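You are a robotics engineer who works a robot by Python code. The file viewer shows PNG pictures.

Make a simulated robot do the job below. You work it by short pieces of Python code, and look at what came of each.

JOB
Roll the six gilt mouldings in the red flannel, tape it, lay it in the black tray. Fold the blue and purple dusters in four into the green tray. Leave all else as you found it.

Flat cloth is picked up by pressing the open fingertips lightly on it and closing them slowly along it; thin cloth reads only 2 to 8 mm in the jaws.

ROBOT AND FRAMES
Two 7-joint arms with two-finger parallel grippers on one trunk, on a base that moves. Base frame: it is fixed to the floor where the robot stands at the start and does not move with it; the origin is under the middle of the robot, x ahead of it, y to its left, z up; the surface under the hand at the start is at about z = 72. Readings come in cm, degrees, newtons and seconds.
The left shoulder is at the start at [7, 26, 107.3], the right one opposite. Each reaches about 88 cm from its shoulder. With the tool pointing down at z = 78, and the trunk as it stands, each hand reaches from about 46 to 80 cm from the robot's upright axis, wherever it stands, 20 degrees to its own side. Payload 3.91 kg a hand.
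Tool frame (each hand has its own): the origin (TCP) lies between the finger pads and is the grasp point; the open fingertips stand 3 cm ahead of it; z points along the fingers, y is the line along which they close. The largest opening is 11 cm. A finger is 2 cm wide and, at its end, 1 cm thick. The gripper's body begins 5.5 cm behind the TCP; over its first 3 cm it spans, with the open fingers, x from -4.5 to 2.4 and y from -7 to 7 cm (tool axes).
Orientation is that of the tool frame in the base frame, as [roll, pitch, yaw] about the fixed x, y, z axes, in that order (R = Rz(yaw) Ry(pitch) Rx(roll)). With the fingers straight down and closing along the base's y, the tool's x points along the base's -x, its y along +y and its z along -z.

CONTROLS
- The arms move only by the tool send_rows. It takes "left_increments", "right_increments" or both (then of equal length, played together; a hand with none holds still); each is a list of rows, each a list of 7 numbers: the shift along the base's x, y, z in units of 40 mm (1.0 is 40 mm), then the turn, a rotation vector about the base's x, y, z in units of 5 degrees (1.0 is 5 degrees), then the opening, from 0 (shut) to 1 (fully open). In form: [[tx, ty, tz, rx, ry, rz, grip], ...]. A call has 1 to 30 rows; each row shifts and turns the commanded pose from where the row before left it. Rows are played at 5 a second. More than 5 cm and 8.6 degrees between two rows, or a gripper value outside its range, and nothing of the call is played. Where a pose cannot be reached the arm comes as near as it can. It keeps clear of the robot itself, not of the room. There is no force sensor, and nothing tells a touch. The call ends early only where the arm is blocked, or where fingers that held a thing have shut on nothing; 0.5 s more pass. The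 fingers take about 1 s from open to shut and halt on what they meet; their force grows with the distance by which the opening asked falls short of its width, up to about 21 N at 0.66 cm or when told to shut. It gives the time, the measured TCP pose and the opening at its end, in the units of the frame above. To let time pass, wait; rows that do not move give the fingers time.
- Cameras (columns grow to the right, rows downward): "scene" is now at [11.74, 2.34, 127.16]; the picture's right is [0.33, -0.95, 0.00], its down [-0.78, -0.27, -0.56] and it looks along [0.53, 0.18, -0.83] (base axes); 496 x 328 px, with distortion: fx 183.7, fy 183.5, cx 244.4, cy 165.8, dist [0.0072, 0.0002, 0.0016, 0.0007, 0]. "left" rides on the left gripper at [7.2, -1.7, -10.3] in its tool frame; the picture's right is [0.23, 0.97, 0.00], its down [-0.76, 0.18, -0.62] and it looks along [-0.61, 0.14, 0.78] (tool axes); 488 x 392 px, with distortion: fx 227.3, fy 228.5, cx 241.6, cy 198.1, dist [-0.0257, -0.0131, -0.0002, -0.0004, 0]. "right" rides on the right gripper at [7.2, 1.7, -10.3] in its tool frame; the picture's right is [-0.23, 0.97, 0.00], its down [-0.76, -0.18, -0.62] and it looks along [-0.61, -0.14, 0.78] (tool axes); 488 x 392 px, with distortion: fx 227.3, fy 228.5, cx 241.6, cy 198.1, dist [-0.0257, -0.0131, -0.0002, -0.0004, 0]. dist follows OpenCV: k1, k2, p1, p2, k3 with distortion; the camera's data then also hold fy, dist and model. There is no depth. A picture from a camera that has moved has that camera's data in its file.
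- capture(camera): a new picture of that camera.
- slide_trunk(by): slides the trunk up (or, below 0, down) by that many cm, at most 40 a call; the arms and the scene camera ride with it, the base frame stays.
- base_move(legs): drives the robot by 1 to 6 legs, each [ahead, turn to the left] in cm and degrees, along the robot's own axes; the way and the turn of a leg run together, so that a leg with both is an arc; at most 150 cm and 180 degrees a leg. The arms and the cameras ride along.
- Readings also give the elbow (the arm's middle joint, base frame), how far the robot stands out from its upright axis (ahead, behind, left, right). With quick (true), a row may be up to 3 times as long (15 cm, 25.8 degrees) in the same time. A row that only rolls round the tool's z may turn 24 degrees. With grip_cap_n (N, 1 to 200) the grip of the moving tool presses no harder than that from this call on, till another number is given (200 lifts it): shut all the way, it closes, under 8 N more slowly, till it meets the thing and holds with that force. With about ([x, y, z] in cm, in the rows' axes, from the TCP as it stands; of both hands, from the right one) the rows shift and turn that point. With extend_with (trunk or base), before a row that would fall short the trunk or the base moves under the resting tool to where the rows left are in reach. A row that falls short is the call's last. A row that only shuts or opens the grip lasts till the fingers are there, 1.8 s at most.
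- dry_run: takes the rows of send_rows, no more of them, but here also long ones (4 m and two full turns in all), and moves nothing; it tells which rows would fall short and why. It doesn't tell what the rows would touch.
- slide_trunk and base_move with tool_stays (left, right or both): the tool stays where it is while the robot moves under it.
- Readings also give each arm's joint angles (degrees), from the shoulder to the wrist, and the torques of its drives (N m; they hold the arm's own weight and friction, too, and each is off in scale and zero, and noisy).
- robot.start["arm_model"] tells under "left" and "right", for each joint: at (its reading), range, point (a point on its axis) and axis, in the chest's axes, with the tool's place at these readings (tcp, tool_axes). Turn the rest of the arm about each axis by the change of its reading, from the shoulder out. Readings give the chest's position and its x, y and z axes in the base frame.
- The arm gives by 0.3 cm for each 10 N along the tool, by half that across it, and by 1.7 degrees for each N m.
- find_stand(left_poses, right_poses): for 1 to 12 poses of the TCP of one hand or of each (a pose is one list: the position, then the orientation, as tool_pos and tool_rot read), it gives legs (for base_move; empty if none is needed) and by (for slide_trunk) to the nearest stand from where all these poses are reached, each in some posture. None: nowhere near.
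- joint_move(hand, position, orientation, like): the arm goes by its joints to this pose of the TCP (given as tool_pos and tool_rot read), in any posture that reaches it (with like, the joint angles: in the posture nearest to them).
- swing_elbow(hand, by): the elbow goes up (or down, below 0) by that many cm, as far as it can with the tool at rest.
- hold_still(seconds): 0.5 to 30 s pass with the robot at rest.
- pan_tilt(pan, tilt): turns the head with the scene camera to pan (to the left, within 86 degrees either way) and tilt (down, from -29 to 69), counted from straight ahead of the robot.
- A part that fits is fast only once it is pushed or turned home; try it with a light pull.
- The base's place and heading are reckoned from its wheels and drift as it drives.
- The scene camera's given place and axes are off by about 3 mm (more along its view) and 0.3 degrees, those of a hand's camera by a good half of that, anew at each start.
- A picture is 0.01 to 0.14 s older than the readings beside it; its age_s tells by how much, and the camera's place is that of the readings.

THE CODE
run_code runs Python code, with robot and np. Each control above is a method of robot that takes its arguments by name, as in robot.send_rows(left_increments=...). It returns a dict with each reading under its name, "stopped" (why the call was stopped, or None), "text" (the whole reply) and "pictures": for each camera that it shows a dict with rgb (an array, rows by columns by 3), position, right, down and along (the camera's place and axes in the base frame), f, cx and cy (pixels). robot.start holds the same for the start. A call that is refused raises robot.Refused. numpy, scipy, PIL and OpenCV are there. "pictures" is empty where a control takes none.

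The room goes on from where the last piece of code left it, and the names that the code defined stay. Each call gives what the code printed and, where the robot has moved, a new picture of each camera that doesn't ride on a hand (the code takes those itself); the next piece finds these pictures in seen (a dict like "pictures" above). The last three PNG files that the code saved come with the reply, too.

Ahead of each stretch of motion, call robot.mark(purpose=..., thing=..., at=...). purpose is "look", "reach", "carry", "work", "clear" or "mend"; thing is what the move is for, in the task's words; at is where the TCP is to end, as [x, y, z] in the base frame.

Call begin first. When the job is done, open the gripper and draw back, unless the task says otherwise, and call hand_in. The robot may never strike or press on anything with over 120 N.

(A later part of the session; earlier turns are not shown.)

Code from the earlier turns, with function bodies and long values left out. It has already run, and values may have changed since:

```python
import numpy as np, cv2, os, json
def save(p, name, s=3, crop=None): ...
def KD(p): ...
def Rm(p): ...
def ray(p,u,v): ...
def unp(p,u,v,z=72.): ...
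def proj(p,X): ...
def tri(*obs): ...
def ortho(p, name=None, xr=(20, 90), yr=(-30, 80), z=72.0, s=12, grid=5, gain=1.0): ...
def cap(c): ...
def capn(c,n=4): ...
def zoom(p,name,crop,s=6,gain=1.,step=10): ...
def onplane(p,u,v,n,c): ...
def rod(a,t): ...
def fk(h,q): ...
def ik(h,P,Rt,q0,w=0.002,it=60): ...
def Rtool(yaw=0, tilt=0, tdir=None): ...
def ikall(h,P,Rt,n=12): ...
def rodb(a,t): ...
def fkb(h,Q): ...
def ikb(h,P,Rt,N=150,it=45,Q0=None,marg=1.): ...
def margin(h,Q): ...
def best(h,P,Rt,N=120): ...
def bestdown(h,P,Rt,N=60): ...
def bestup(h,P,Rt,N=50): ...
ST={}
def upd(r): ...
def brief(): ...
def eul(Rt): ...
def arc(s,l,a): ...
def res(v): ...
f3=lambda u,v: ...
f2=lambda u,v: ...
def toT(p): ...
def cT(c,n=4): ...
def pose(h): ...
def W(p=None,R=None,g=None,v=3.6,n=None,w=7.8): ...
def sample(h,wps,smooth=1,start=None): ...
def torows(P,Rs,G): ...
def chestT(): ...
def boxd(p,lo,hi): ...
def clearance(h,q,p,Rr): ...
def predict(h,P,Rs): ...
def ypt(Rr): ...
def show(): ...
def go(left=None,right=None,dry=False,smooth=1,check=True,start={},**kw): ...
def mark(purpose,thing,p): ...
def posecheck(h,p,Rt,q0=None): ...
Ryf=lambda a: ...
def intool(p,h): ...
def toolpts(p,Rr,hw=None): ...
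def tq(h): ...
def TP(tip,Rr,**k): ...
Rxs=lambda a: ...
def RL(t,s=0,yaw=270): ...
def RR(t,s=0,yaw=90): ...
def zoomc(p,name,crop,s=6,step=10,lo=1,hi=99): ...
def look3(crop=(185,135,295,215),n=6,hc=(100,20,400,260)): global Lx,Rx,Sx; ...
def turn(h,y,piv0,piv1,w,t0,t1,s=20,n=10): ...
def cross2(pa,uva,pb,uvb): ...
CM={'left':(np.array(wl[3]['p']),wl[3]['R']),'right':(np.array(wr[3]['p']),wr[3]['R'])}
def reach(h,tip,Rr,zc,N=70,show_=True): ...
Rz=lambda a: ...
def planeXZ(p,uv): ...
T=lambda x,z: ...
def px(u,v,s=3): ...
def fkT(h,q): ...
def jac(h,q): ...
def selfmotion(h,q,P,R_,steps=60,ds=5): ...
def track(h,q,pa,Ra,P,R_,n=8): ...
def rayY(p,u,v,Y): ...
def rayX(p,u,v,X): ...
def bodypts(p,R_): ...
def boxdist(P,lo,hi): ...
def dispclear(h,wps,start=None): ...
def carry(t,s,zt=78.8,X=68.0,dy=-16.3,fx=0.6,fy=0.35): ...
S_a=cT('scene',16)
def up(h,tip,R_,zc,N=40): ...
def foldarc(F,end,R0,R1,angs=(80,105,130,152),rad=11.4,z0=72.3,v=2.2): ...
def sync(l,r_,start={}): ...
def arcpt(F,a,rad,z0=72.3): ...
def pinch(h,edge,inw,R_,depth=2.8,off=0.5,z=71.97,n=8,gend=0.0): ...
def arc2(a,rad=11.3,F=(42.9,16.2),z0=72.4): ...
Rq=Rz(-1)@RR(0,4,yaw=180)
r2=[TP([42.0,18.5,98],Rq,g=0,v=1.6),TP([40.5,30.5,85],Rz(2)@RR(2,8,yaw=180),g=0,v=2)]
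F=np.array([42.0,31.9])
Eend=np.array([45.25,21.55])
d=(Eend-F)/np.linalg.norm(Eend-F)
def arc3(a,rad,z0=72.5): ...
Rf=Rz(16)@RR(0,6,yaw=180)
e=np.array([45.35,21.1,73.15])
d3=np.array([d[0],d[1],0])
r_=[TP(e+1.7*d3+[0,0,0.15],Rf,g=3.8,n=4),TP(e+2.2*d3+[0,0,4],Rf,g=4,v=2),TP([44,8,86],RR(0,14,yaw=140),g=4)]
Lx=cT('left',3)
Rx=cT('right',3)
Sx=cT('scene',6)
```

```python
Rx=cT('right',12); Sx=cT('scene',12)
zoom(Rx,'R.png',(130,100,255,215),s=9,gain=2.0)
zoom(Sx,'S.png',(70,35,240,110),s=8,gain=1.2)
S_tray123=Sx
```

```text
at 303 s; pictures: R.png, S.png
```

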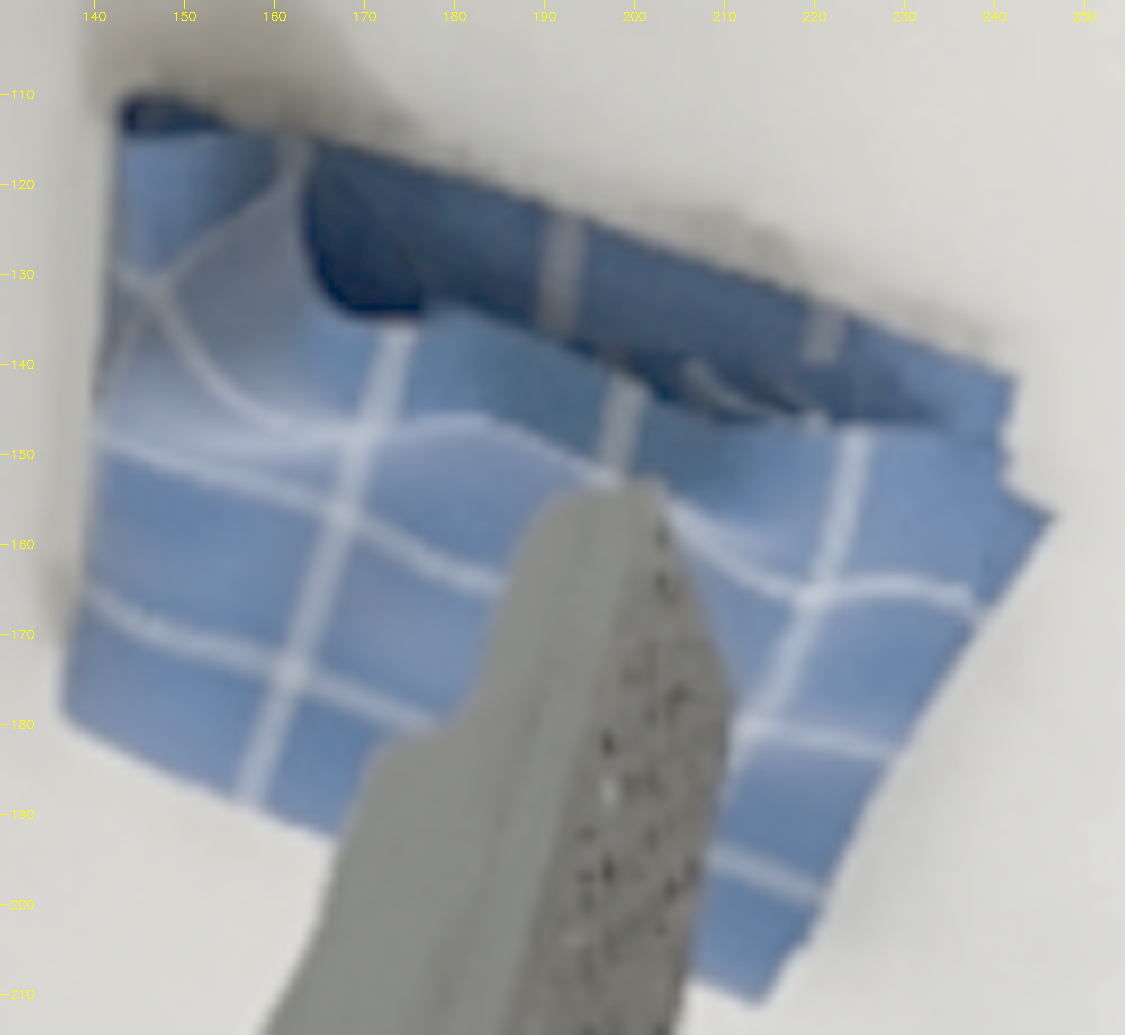

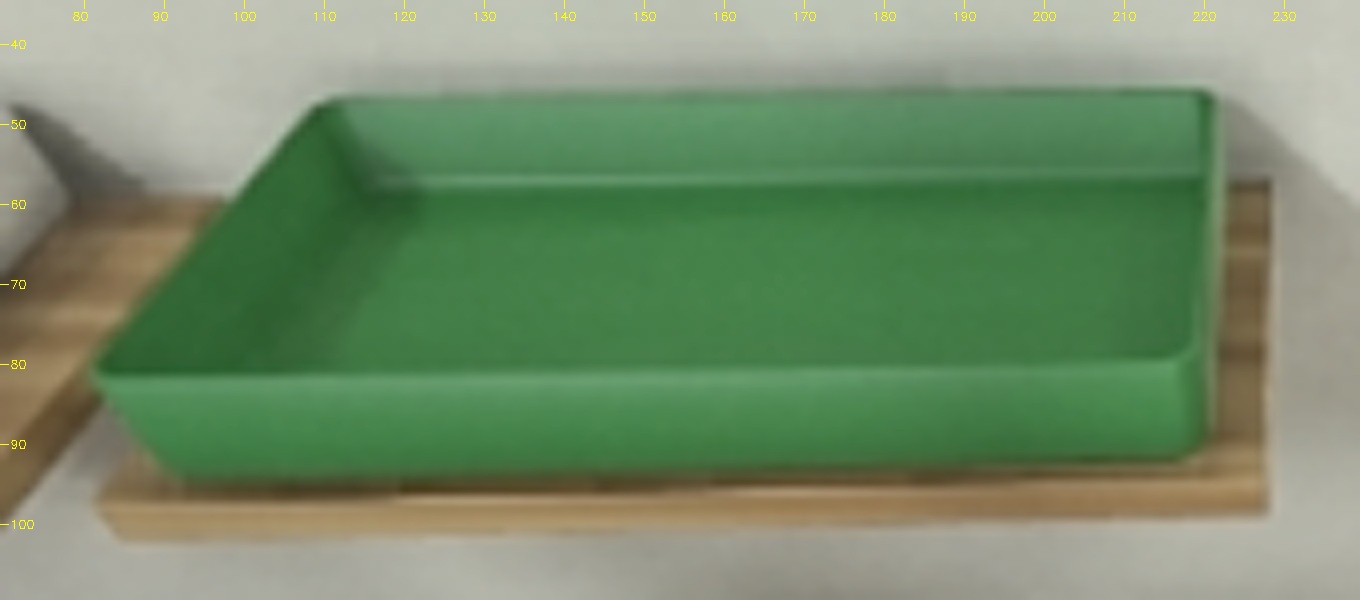

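```python
zoom(S_a,'S0.png',(10,0,240,50),s=6,gain=1.2)
for z in (117,118): print(z,[unp(S_tray123,a,b,z).round(1) for a,b in ((81,81),(110,47),(221,46),(221.5,78),(150,80.7),(160,46.2))])
for z in (112,112.4): print(z,[unp(S_tray123,a,b,z).round(1) for a,b in ((92,94.5),(219,91.5),(150,93.5),(116,58.5),(219,57),(228,94.3),(228,57),(82,96.5))])
```

```text
117 [array([ 53.9,  59.7, 117. ]), array([ 73.4,  59.8, 117. ]), array([ 73. ,  24.7, 117. ]), array([ 54.1,  23.8, 117. ]), array([ 53.5,  42.2, 117. ]), array([ 73.5,  44.1, 117. ])]
118 [array([ 52.1,  58.2, 118. ]), array([ 70.8,  58.2, 118. ]), array([ 70.5,  24.5, 118. ]), array([ 52.3,  23.7, 118. ]), array([ 51.7,  41.3, 118. ]), array([ 71. ,  43.2, 118. ])]
112 [array([ 55.6,  61. , 112. ]), array([ 55.8,  25.1, 112. ]), array([ 55.5,  44.8, 112. ]), array([ 76.8,  62. , 112. ]), array([ 76.7,  26. , 112. ]), array([ 54.4,  22.5, 112. ]), array([ 76.6,  22.8, 112. ]), array([ 54.7,  63.4, 112. ])]
112.4 [array([ 55. ,  60.5, 112.4]), array([ 55.2,  25. , 112.4]), array([ 54.9,  44.5, 112.4]), array([ 75.9,  61.4, 112.4]), array([ 75.9,  25.9, 112.4]), array([ 53.8,  22.4, 112.4]), array([ 75.7,  22.8, 112.4]), array([ 54.1,  62.8, 112.4])]
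at 303 s; pictures: S0.png
```

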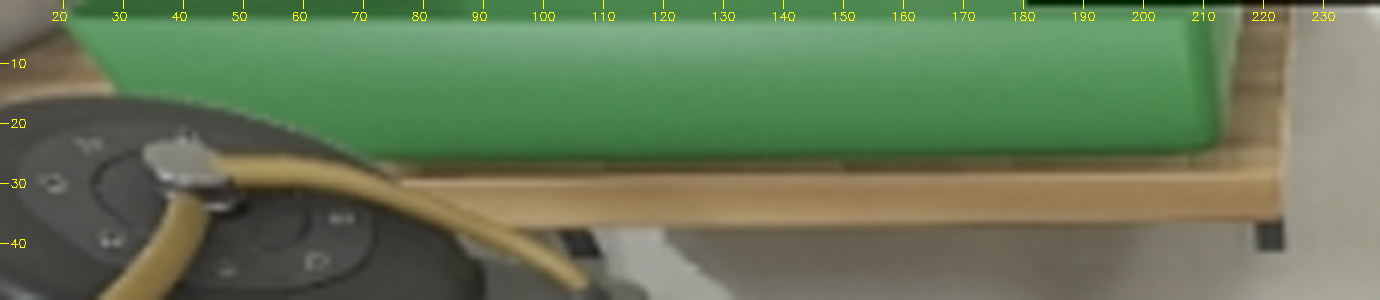

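```python
print('rim front right',tri((S_a,209,2.5),(S_tray123,217,79.3)))
print('bottom front right',tri((S_a,210,24.5),(S_tray123,218,91.8)))
print('shelf top corner',tri((S_a,223,28),(S_tray123,228,94.3)),'bottom',tri((S_a,223,36),(S_tray123,228,99)))
zr=116.3
print([unp(S_tray123,a,b,zr).round(1) for a,b in ((81,81),(110,47),(221,46),(221.5,78),(150,80.7),(160,46.2))])
```

```text
rim front right (array([ 55.6 ,  25.03, 115.82]), [0.18, 0.18])
bottom front right (array([ 55.25,  25.25, 112.29]), [0.09, 0.09])
shelf top corner (array([ 54.62,  22.45, 111.83]), [0.05, 0.05]) bottom (array([ 54.46,  22.57, 110.4 ]), [0.03, 0.03])
[array([ 55.1,  60.8, 116.3]), array([ 75.1,  60.8, 116.3]), array([ 74.7,  24.8, 116.3]), array([ 55.3,  23.9, 116.3]), array([ 54.7,  42.8, 116.3]), array([ 75.3,  44.8, 116.3])]
at 303 s; pictures: none, as the robot has not moved
```

```python
Rk=Rz(11)@RL(0,4,yaw=180)
inw=np.array([0.19,-0.98,0]); Ek=np.array([42.7,33.0,0])
ck=Ek+inw*0.8
l0=[TP([42,38,81],RL(0,18,yaw=225),g=2.8),TP(ck+[0,0,75],Rk,g=2.8)]
l1=[TP(ck+[0,0,72.2],Rk,g=2.8),TP([42.5,30,80],Rk,g=0),TP([42.5,32,90],Rz(20)@RL(0,5,yaw=180),g=0),TP([43,45,120],RL(10,8,yaw=262),g=0),TP([50,51.5,131],RL(28,5),g=0),TP([64,51.7,130.5],RL(40,3),g=0),TP([73,51.7,126.3],RL(42,3),g=0),TP([61,51.7,113.4],RL(18,0),g=0)]
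go(l0+l1,None,dry=True)
for zc in (123,133,141):
    print(zc,[up('left',w['p']+3*w['R'][:,2],w['R'],zc) for w in l1[3:]])
```

```text
rows {'left': 45}
 pred left err 0.0 margin 2 {'shelfL': 1.6, 'tray': 3.0, 'wall': 6.3} q [126, 35, -120, 84, -72, 16, 50]
every row is in reach
123 [('dn', 1), None, ('dn', 1), None, None]
133 [None, ('dn', 4), None, None, None]
141 [None, ('dn', 1), None, None, None]
at 303 s; pictures: scene
```

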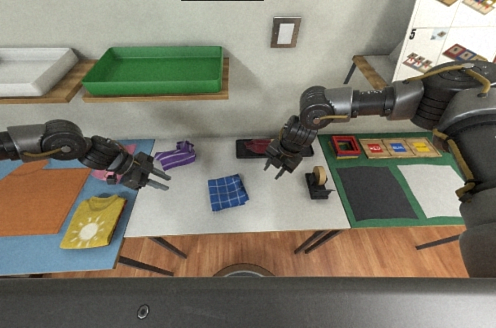

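```python
def rowsinfo(h,wps,dz=0,start=None,q0=None,step=1):
    P,Rs=sample(h,wps,1,start)[:2]
    c,Rc=chestT(); c=c+[0,0,dz]
    q=np.array(ST[h+'_joint angles'] if q0 is None else q0,float)
    old=list(ST['chest position']); ST['chest position']=[old[0],old[1],old[2]+dz]
    try:
        for i,(p,R_) in enumerate(zip(P,Rs)):
            q=np.array(ik(h,Rc.T@(p-c),Rc.T@R_,q)[0],float)
            err=np.linalg.norm(fkT(h,q)[0]-p)
            cl=clearance(h,q,p,R_)
            if i%step==0: print(i,(p+3*R_[:,2]).round(1),q.round().astype(int),round(err,1),{k:round(v,1) for k,v in cl.items() if v<6})
    finally: ST['chest position']=old
rowsinfo('left',l0+l1,step=2)
print(); rowsinfo('left',l0+l1,dz=12,step=2)
```

```text
0 [41. 45. 86.] [  87   61 -114  111  -39   12   51] 0.0 {}
2 [41.2 43.  84.6] [  88   55 -116  111  -40    8   42] 0.0 {}
4 [41.5 41.  83.1] [  88   49 -117  110  -42    3   34] 0.0 {}
6 [41.8 39.  81.7] [  88   42 -119  110  -43   -2   27] 0.0 {'shelfL': np.float64(5.9)}
8 [42.1 36.8 79.8] [  88   35 -121  108  -45   -6   19] 0.0 {'shelfL': np.float64(5.4)}
10 [42.5 34.5 77.4] [  87   26 -123  103  -47   -7   11] 0.0 {'shelfL': np.float64(5.3)}
12 [42.8 32.5 74.6] [  85   18 -126   98  -48   -9    3] 0.0 {}
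14 [42.7 31.5 74.8] [  86   16 -126   98  -49   -9    3] 0.0 {}
16 [42.5 30.4 80.2] [  92   16 -123  104  -54   -7    9] 0.0 {'shelfL': np.float64(5.4)}
18 [42.5 31.3 86.7] [  99   19 -120  111  -58   -3   18] 0.0 {}
20 [42.5 33.3 93. ] [ 106   24 -116  117  -61    2   29] 0.0 {'shelfL': np.float64(1.6), 'tray': np.float64(3.7)}
22 [42.6 35.9 99. ] [ 113   30 -113  122  -64    7   40] 0.0 {'shelfL': np.float64(2.0), 'tray': np.float64(3.4)}
24 [ 42.7  38.4 105. ] [ 121   36 -111  123  -67   14   51] 0.0 {'shelfL': np.float64(5.7), 'tray': np.float64(4.4)}
26 [ 42.8  41.  111. ] [ 128   40 -109  123  -71   21   59] 0.0 {}
28 [ 42.9  43.7 117. ] [ 136   43 -108  119  -76   28   65] 0.0 {}
30 [ 44.8  46.6 122.7] [ 142   44 -108  113  -81   30   65] 0.0 {}
32 [ 48.3  49.9 128.2] [ 148   44 -112  105  -82   27   59] 0.0 {}
34 [ 53.5  51.5 130.9] [ 147   42 -114   97  -79   20   54] 0.0 {}
36 [ 60.5  51.7 130.6] [ 142   39 -116   88  -72   13   50] 0.0 {}
38 [ 67.   51.7 129.1] [ 135   35 -117   78  -65   10   45] 0.0 {}
40 [ 71.7  51.7 126. ] [ 129   31 -119   68  -61   11   41] 0.0 {}
42 [ 68.2  51.7 121.1] [ 128   32 -120   73  -65   13   44] 0.0 {}
44 [ 63.4  51.7 115.9] [ 127   34 -120   80  -70   15   48] 0.0 {'tray': np.float64(4.1)}

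0 [41. 45. 86.] [  72   53 -117   96  -26   12   42] 0.0 {}
2 [41.2 43.  84.6] [  74   48 -120   96  -28    7   33] 0.0 {}
4 [41.5 41.  83.1] [  75   42 -123   95  -29    2   25] 0.0 {}
6 [41.8 39.  81.7] [  76   36 -125   95  -30   -3   17] 0.0 {'shelfL': np.float64(5.9)}
8 [42.1 36.8 79.8] [  76   28 -128   92  -32   -6   10] 0.0 {'shelfL': np.float64(5.4)}
10 [42.5 34.5 77.4] [  75   19 -131   86  -34   -7    2] 0.0 {'shelfL': np.float64(5.4)}
12 [42.8 32.5 74.6] [  73   11 -135   79  -36   -7   -5] 0.0 {}
14 [42.7 31.5 74.8] [  73    9 -135   79  -37   -8   -5] 0.0 {}
16 [42.5 30.4 80.2] [  80   10 -132   88  -41   -9    1] 0.0 {'shelfL': np.float64(5.1)}
18 [42.5 31.3 86.7] [  87   15 -129   99  -46  -10   10] 0.0 {'shelfL': np.float64(5.9)}
20 [42.5 33.3 93. ] [  94   21 -126  108  -50   -9   22] 0.0 {'shelfL': np.float64(1.6), 'tray': np.float64(3.7)}
22 [42.6 35.9 99. ] [ 101   27 -123  116  -54   -7   35] 0.0 {'shelfL': np.float64(2.0), 'tray': np.float64(3.4)}
24 [ 42.7  38.4 105. ] [ 108   33 -121  122  -57   -2   48] 0.0 {'shelfL': np.float64(5.7), 'tray': np.float64(4.4)}
26 [ 42.8  41.  111. ] [ 117   39 -119  126  -60    4   59] 0.0 {}
28 [ 42.9  43.7 117. ] [ 125   44 -117  127  -64   11   69] 0.0 {}
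30 [ 44.8  46.6 122.7] [ 133   48 -116  125  -69   14   72] 0.0 {}
32 [ 48.3  49.9 128.2] [ 138   50 -116  120  -72   12   69] 0.0 {}
34 [ 53.5  51.5 130.9] [ 138   49 -116  113  -70    7   64] 0.0 {}
36 [ 60.5  51.7 130.6] [ 132   46 -118  102  -64    0   57] 0.0 {}
38 [ 67.   51.7 129.1] [ 126   41 -119   91  -57   -3   51] 0.0 {}
40 [ 71.7  51.7 126. ] [ 120   37 -120   80  -52   -2   46] 0.0 {}
42 [ 68.2  51.7 121.1] [ 118   37 -121   83  -56    1   49] 0.0 {}
44 [ 63.4  51.7 115.9] [ 116   37 -122   88  -60    4   52] 0.0 {'tray': np.float64(4.1)}
at 303 s; pictures: none, as the robot has not moved
```

```python
mark('reach','folded blue duster (folded edge)',[42.8,32.4,75.2])
r=go(l0,None)
Lx=cT('left',4)
zoom(Lx,'L.png',(110,10,380,240),s=4,gain=2.0)
ortho(Lx,'O.png',xr=(32,54),yr=(22,40),z=73.0,s=40,grid=1,gain=2.0)
```

```text
t 306.1 stopped None chest z 123.19
  left [42.84 32.42 78.05] yaw/tilt/dir (190.5, 4.2, -82) w 3.0 q [86, 17, -126, 98, -50, -9, 2] tq [23.29, -0.26, 6.05, 1.02, 0.12] {}
  right [43.95  7.3  88.88] yaw/tilt/dir (140.1, 14.0, 90) w 4.07 q [90, 24, -109, 104, -58, -1, 26] tq [18.59, 0.08, 8.79, 1.34, 0.53] {}
at 306 s; pictures: scene, L.png, O.png
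```

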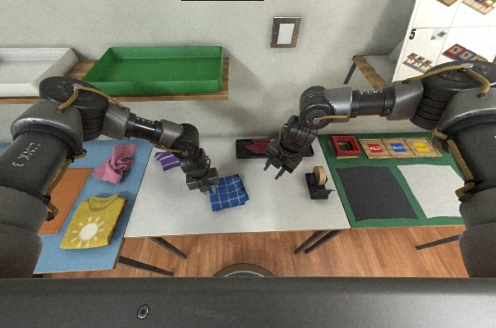

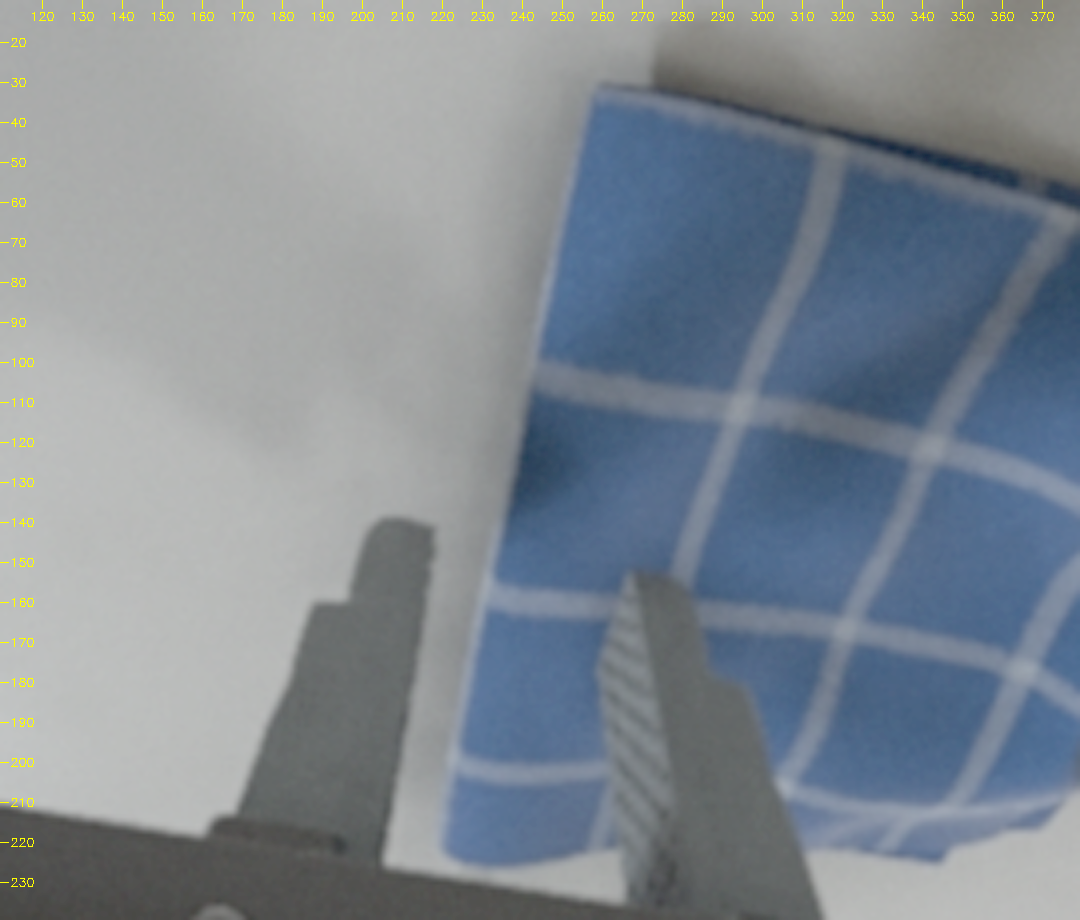

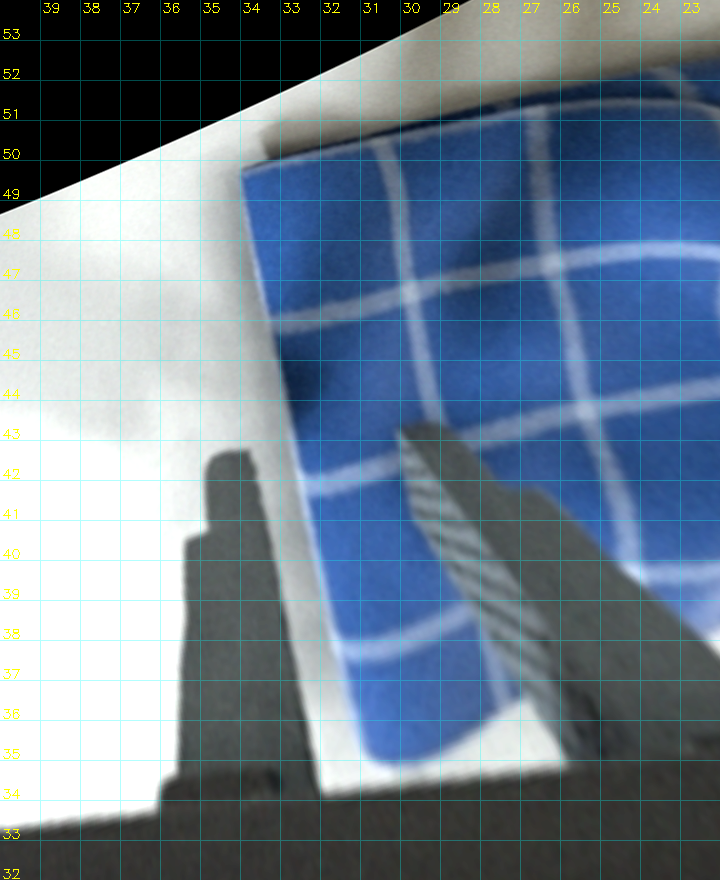

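```python
ck=pinch('left',[42.6,32.6],inw,Rk,depth=2.3,off=0.6,z=72.15,n=7)
mark('carry','folded blue duster (to the green tray)',[60,51.7,116.2])
r=go([TP(ck+[0,0,1.5]+0.2*inw,Rk,g=0,v=1),TP(ck+[0,0,6]+1.2*inw,Rk,g=0,v=1.6)],None,start={'left':CM['left']})
Lx=cT('left',3); Rx=cT('right',4); Sx=cT('scene',4)
zoom(Lx,'L.png',(110,10,400,240),s=4,gain=2.0)
zoom(Rx,'R.png',(120,90,270,230),s=6,gain=1.8)
zoom(Sx,'S.png',(185,155,275,220),s=11,gain=1.5)
```

```text
t 307.2 stopped None chest z 123.31
  left [42.74 31.96 75.27] yaw/tilt/dir (191.0, 3.8, -81) w 3.03 q [81, 16, -124, 94, -50, -11, -1] tq [20.9, -0.31, 5.04, 0.25, -0.16] {}
  right [43.92  7.29 88.9 ] yaw/tilt/dir (140.1, 14.0, 90) w 4.07 q [90, 24, -109, 103, -58, -1, 26] tq [18.42, -0.36, 8.61, 0.8, 0.6] {}
give [ 0.02 -0.01  0.13]
t 309.5 stopped None chest z 123.3
  left [42.87 30.76 75.28] yaw/tilt/dir (191.0, 3.9, -75) w 0.22 q [81, 14, -123, 93, -51, -11, 0] tq [21.58, -0.93, 5.2, 0.29, 0.25] {}
  right [43.92  7.29 88.89] yaw/tilt/dir (140.1, 14.0, 90) w 4.07 q [90, 24, -109, 103, -58, -1, 26] tq [19.4, -0.17, 8.62, 1.14, 0.54] {}
t 311.0 stopped None chest z 123.3
  left [43.12 29.56 81.13] yaw/tilt/dir (191.0, 3.9, -76) w 0.22 q [87, 15, -120, 99, -56, -8, 5] tq [22.53, 0.0, 6.91, 0.45, 0.11] {'shelfL': 4.9}
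  right [43.95  7.28 88.88] yaw/tilt/dir (140.1, 14.0, 90) w 4.07 q [90, 24, -109, 103, -58, -1, 26] tq [18.96, -0.13, 8.54, 1.54, 0.55] {}
at 311 s; pictures: scene, L.png, R.png, S.png
```

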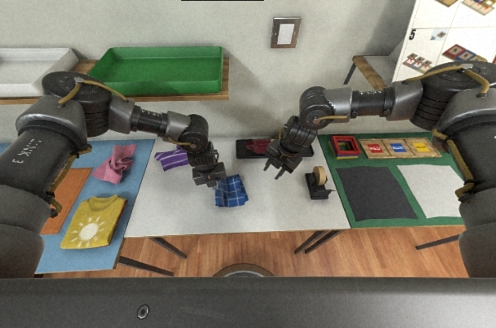

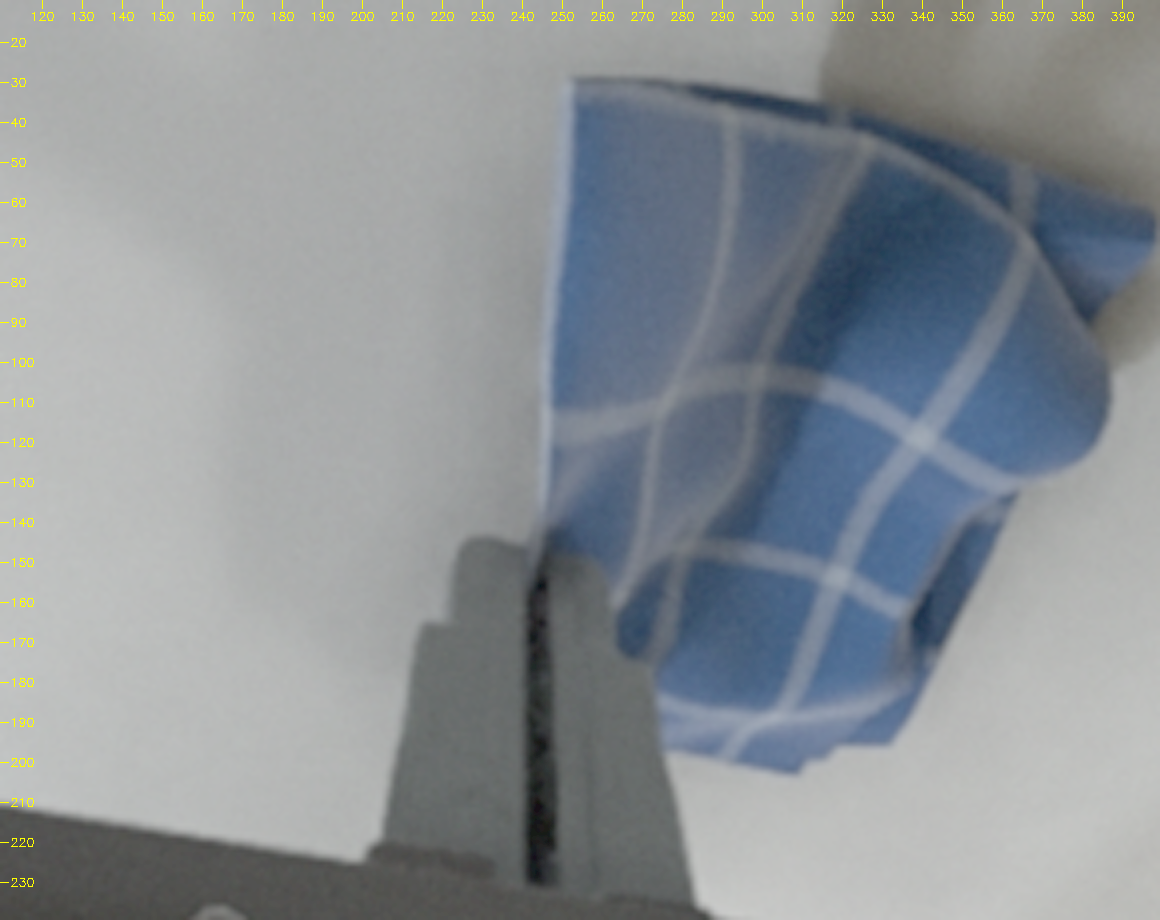

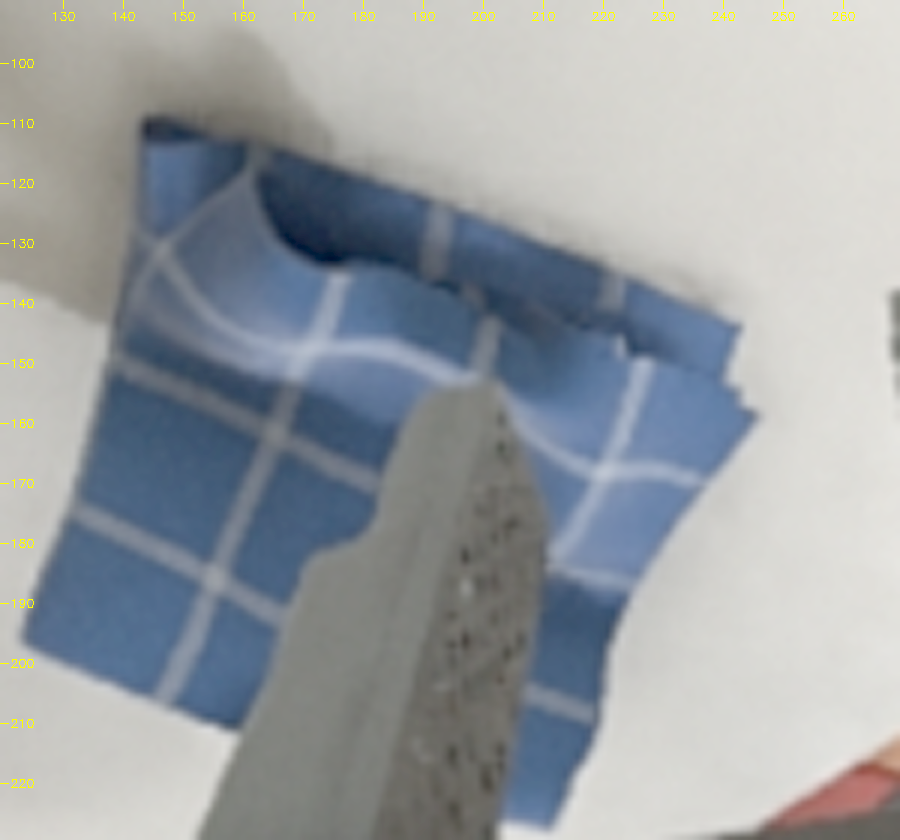

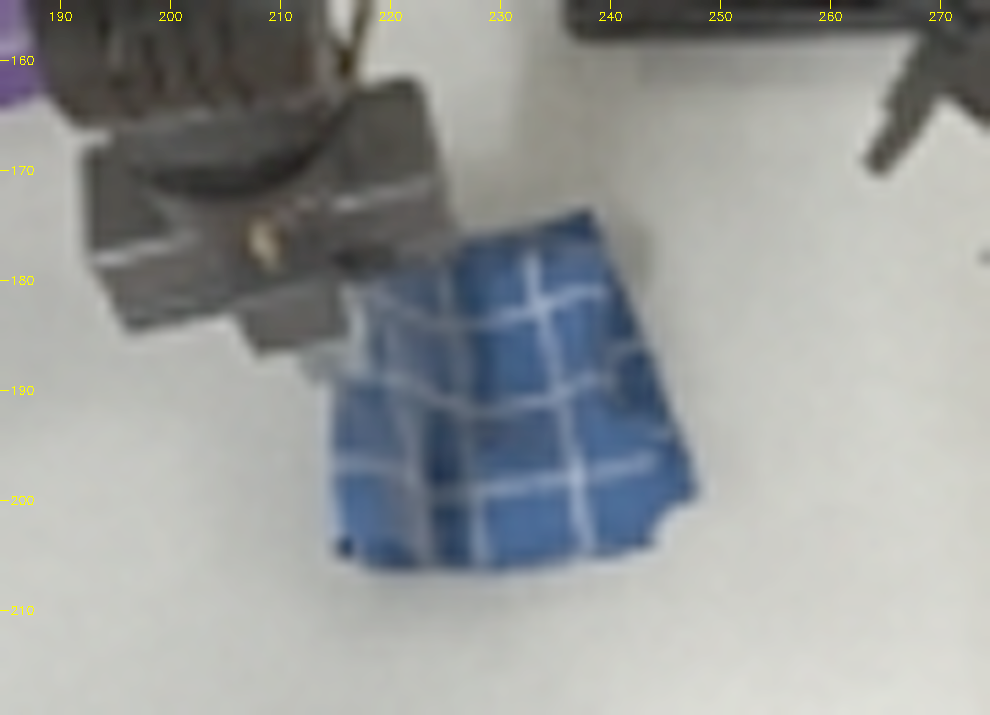

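```python
mark('mend','folded blue duster (grip all four layers)',[43.2,29.6,75.2])
Rk0=Rz(11)@RL(0,0,yaw=180)
b=ck.copy(); b[2]=72.75
l=[TP(b+[0,0,2]-0.2*inw,Rk0,g=0,v=1.6),TP(b-0.3*inw,Rk0,g=0,v=1.2),TP(b-1.5*inw+[0,0,0.05],Rk0,g=2.8,n=4),TP(b-0.8*inw+[0,0,2.2],Rk0,g=2.8,v=1.5)]
r=go(l,None)
Lx=cT('left',4); Sx=cT('scene',4)
zoom(Lx,'L.png',(150,10,420,240),s=4,gain=2.0)
ortho(Lx,'O.png',xr=(32,54),yr=(22,40),z=73.0,s=40,grid=1,gain=2.0)
```

```text
t 313.8 stopped None chest z 123.27
  left [42.89 31.33 77.91] yaw/tilt/dir (191.0, 0.3, 173) w 2.81 q [84, 13, -123, 95, -56, -8, 4] tq [23.33, -1.37, 5.95, -0.24, -0.19] {}
  right [43.95  7.28 88.87] yaw/tilt/dir (140.1, 14.0, 90) w 4.07 q [90, 24, -109, 103, -58, -1, 26] tq [19.16, -0.34, 8.78, 1.51, 0.52] {}
at 314 s; pictures: scene, L.png, O.png
```

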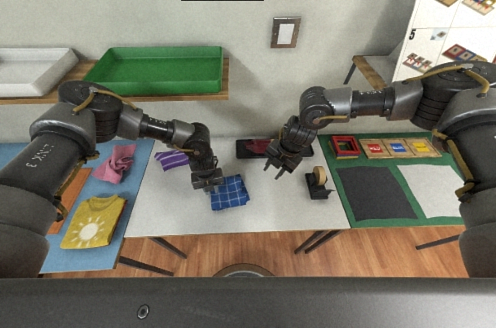

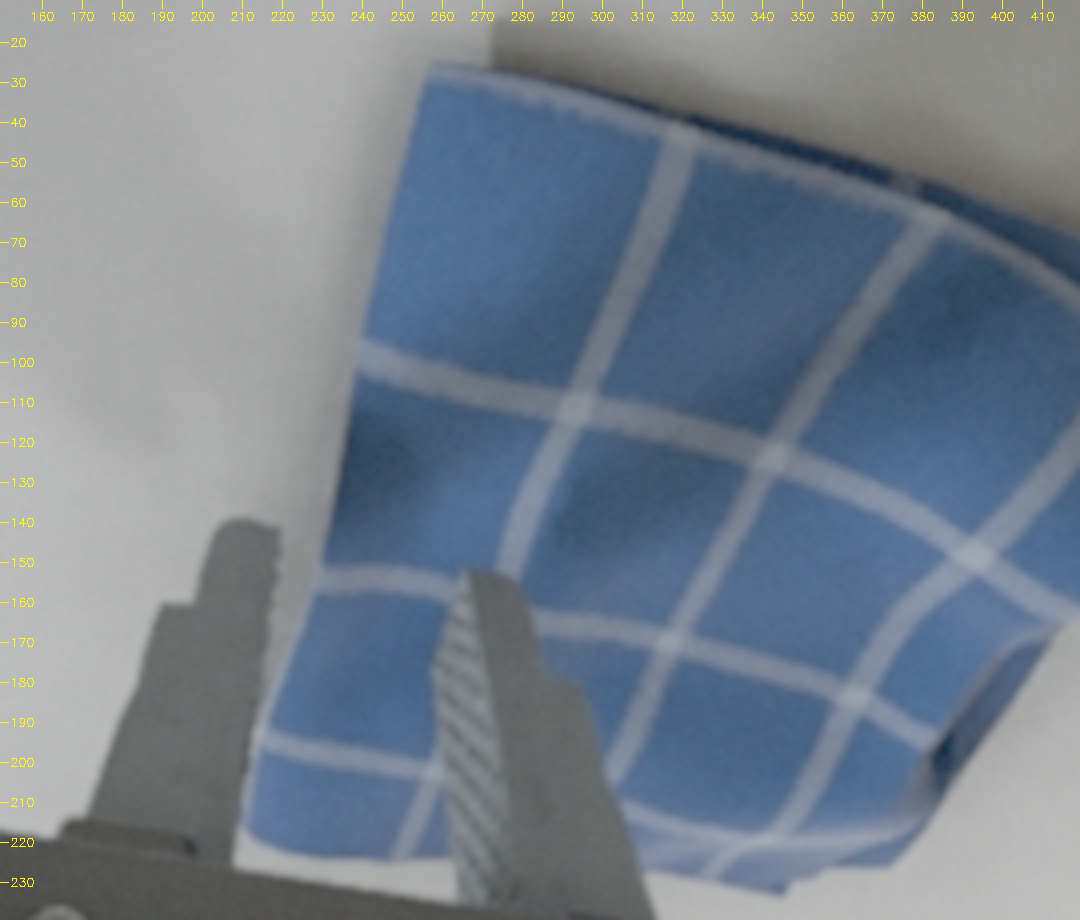

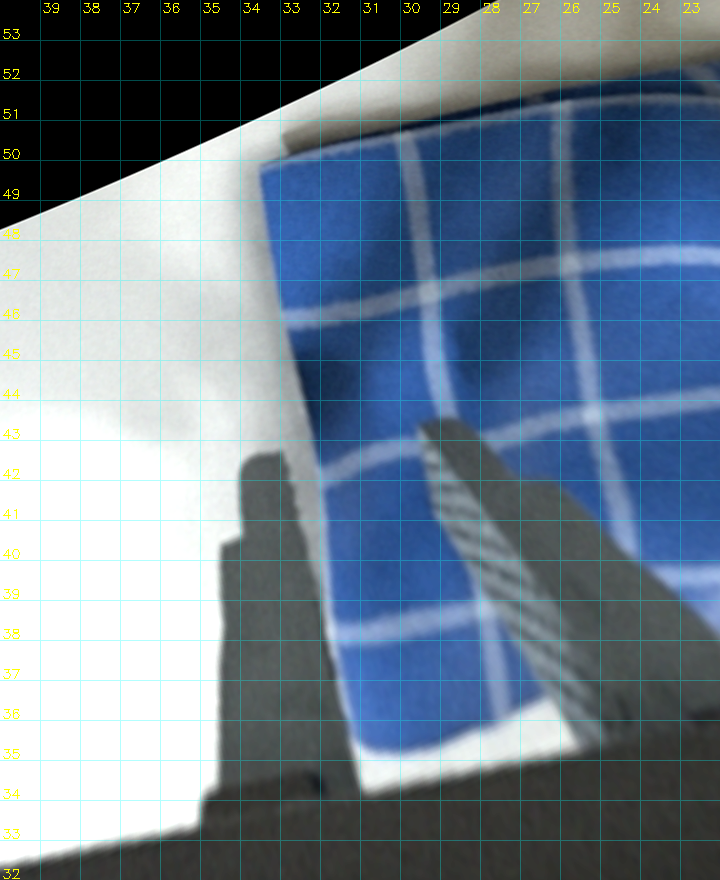

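```python
ck=pinch('left',[42.7,32.2],inw,Rk0,depth=4.6,off=-1.4,z=72.12,n=8)
Lx=cT('left',3); zoom(Lx,'L0.png',(130,10,420,240),s=4,gain=2.0)
if ST['left_grip_width']>0.6:
    mark('carry','folded blue duster (to the green tray)',[60,51.7,116.2])
    r=go([TP(ck+[0,0,1.5]+0.2*inw,Rk0,g=0,v=1),TP(ck+[0,0,7]+1.0*inw,Rk0,g=0,v=1.8)],None,start={'left':CM['left']})
Lx=cT('left',3); Sx=cT('scene',4)
zoom(Lx,'L.png',(130,10,420,240),s=4,gain=2.0)
zoom(Sx,'S.png',(185,155,275,220),s=11,gain=1.5)
```

```text
t 315.1 stopped None chest z 123.28
  left [43.28 29.23 75.35] yaw/tilt/dir (191.1, 0.2, -15) w 3.22 q [81, 10, -123, 88, -55, -8, 2] tq [20.3, -0.62, 4.71, 0.19, 0.13] {}
  right [43.89  7.28 88.91] yaw/tilt/dir (140.1, 14.0, 90) w 4.07 q [90, 24, -109, 103, -58, -1, 26] tq [18.52, -0.47, 8.92, 1.16, 0.56] {}
give [ 0.   -0.02  0.23]
t 317.5 stopped None chest z 123.27
  left [43.46 27.88 75.38] yaw/tilt/dir (191.1, 0.4, 11) w 0.78 q [81, 8, -123, 87, -56, -8, 3] tq [20.75, -1.55, 5.57, 0.43, 0.3] {}
  right [43.91  7.29 88.9 ] yaw/tilt/dir (140.1, 14.0, 90) w 4.07 q [90, 24, -109, 103, -58, -1, 26] tq [19.22, -0.26, 8.86, 0.85, 0.53] {}
t 319.7 stopped None chest z 123.31
  left [43.68 26.92 82.08] yaw/tilt/dir (191.1, 0.3, -7) w 0.18 q [88, 8, -119, 94, -60, -4, 8] tq [23.84, -0.17, 6.53, 0.11, -0.04] {'shelfL': 4.4}
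  right [43.95  7.28 88.88] yaw/tilt/dir (140.1, 14.0, 90) w 4.07 q [90, 24, -109, 103, -58, -1, 26] tq [18.95, -0.28, 8.94, 1.34, 0.55] {}
at 320 s; pictures: scene, L0.png, L.png, S.png
```

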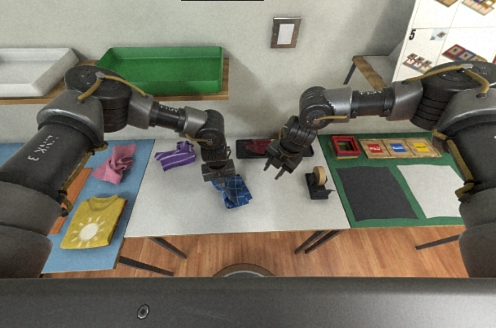

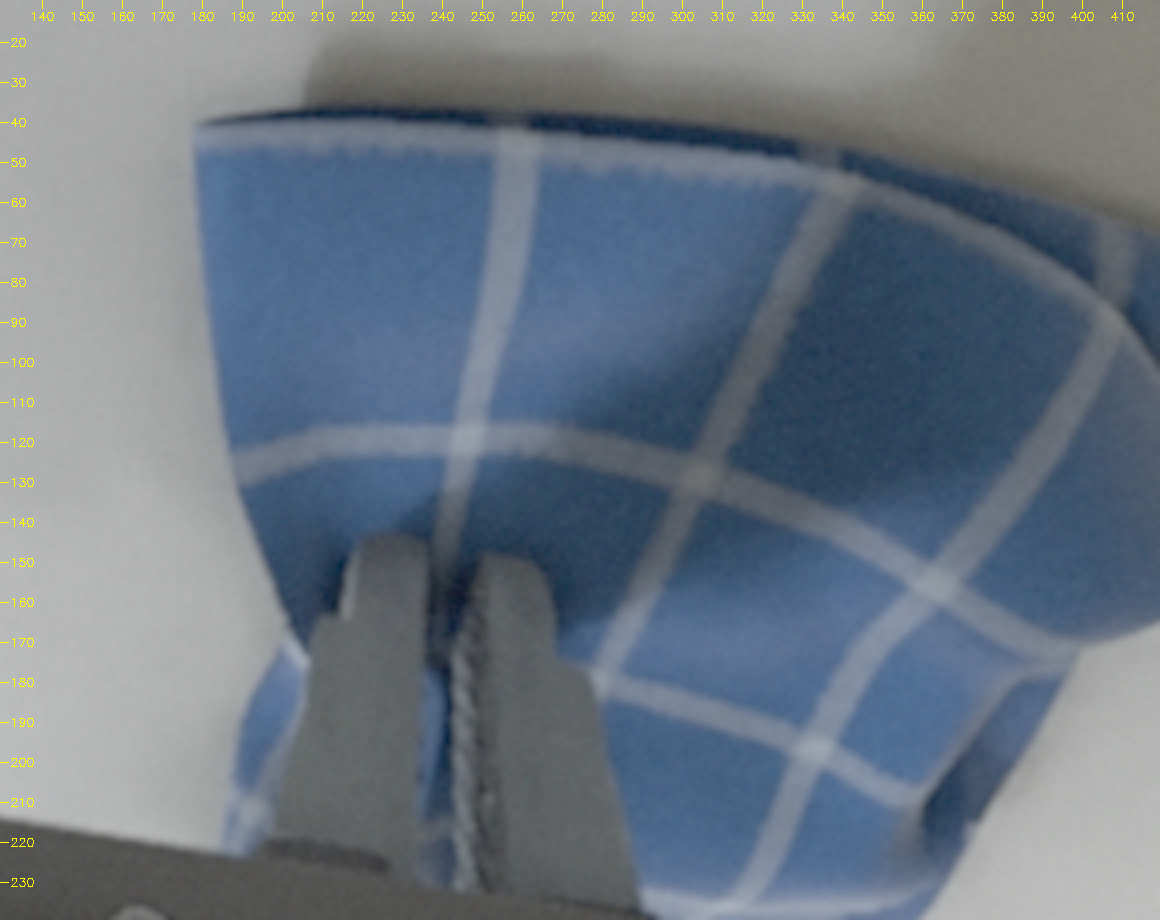

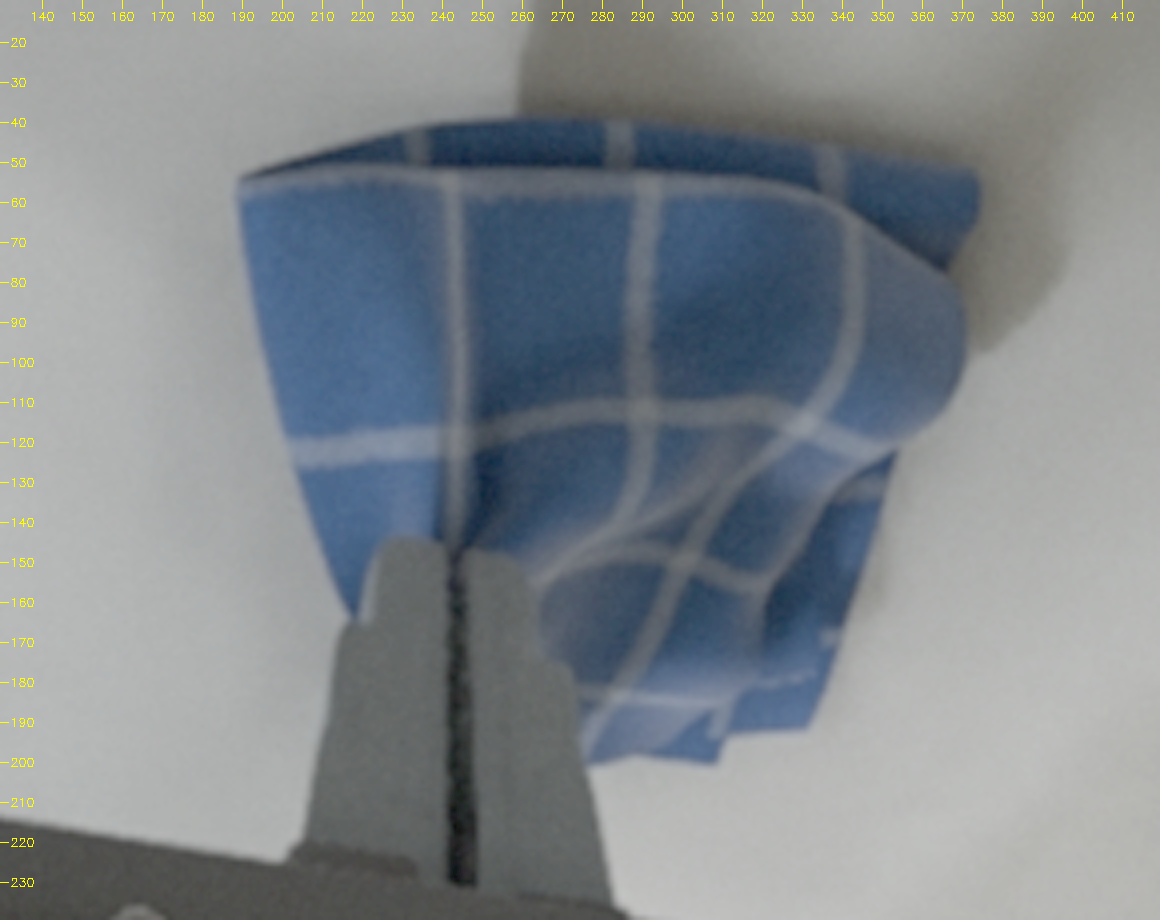

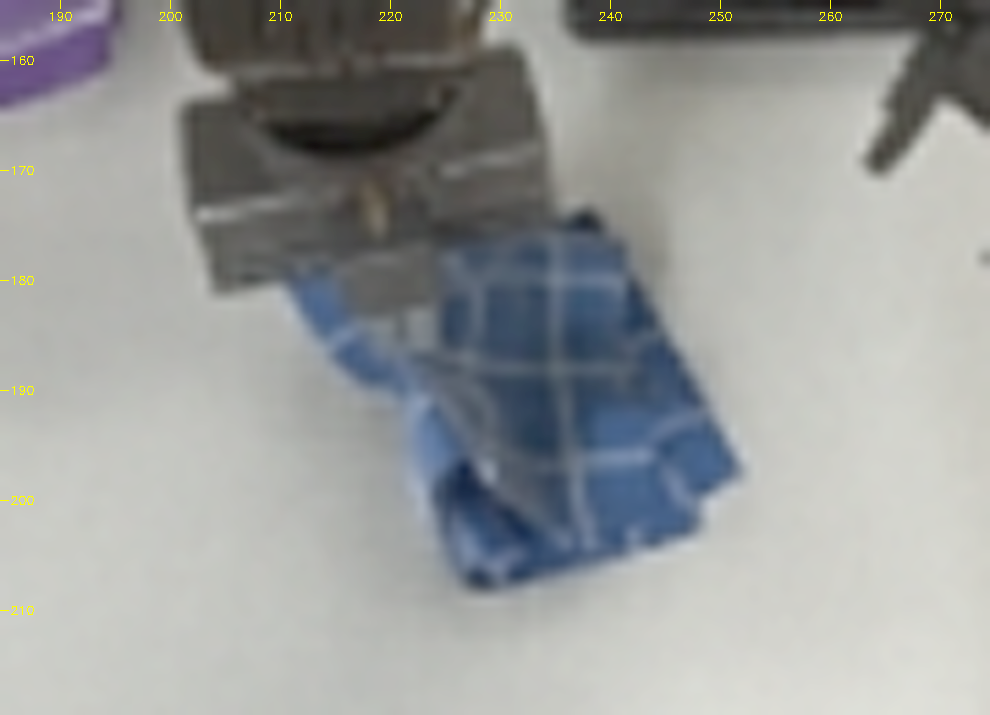

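```python
mark('mend','folded blue duster (lay it flat again)',[42.5,33,79])
b=ck.copy(); b[2]=72.75
l=[TP(b+[0,0,3]-0.6*inw,Rk0,g=0,v=1.6),TP(b-0.9*inw,Rk0,g=0,v=1.2),TP(b-2.3*inw+[0,0,-0.15],Rk0,g=3.1,n=5),TP(b-3.5*inw+[0,0,5],Rk0,g=3.4,v=2)]
r=go(l,None)
Lx=cT('left',4); Sx=cT('scene',6); Rx=cT('right',4)
zoom(Lx,'L.png',(150,10,420,240),s=4,gain=2.0)
zoom(Rx,'R.png',(120,90,270,230),s=6,gain=1.8)
zoom(Sx,'S.png',(185,155,275,220),s=11,gain=1.5)
for tip,s in (([46,32,72.3],0),([46,32,72.3],4),([46,30,72.3],3),([46,30,76],30)):
    print(tip,s,reach('right',tip,Rz(11)@RR(0,s,yaw=180),123.3,N=60))
```

```text
t 323.2 stopped None chest z 123.31
  left [42.88 31.35 80.79] yaw/tilt/dir (191.1, 0.3, -169) w 3.37 q [87, 14, -122, 98, -58, -7, 6] tq [22.79, -0.8, 6.36, 0.16, -0.15] {'shelfL': 4.9}
  right [43.96  7.28 88.86] yaw/tilt/dir (140.1, 14.0, 90) w 4.07 q [90, 24, -109, 103, -58, -1, 26] tq [18.85, -0.76, 8.73, 1.6, 0.5] {}
[46, 32, 72.3] 0 None
[46, 32, 72.3] 4 None
[46, 30, 72.3] 3 None
[46, 30, 76] 30 [('up', 7, [-8, -15, -86, 94, 0, -80, -109])]
at 323 s; pictures: scene, L.png, R.png, S.png
```

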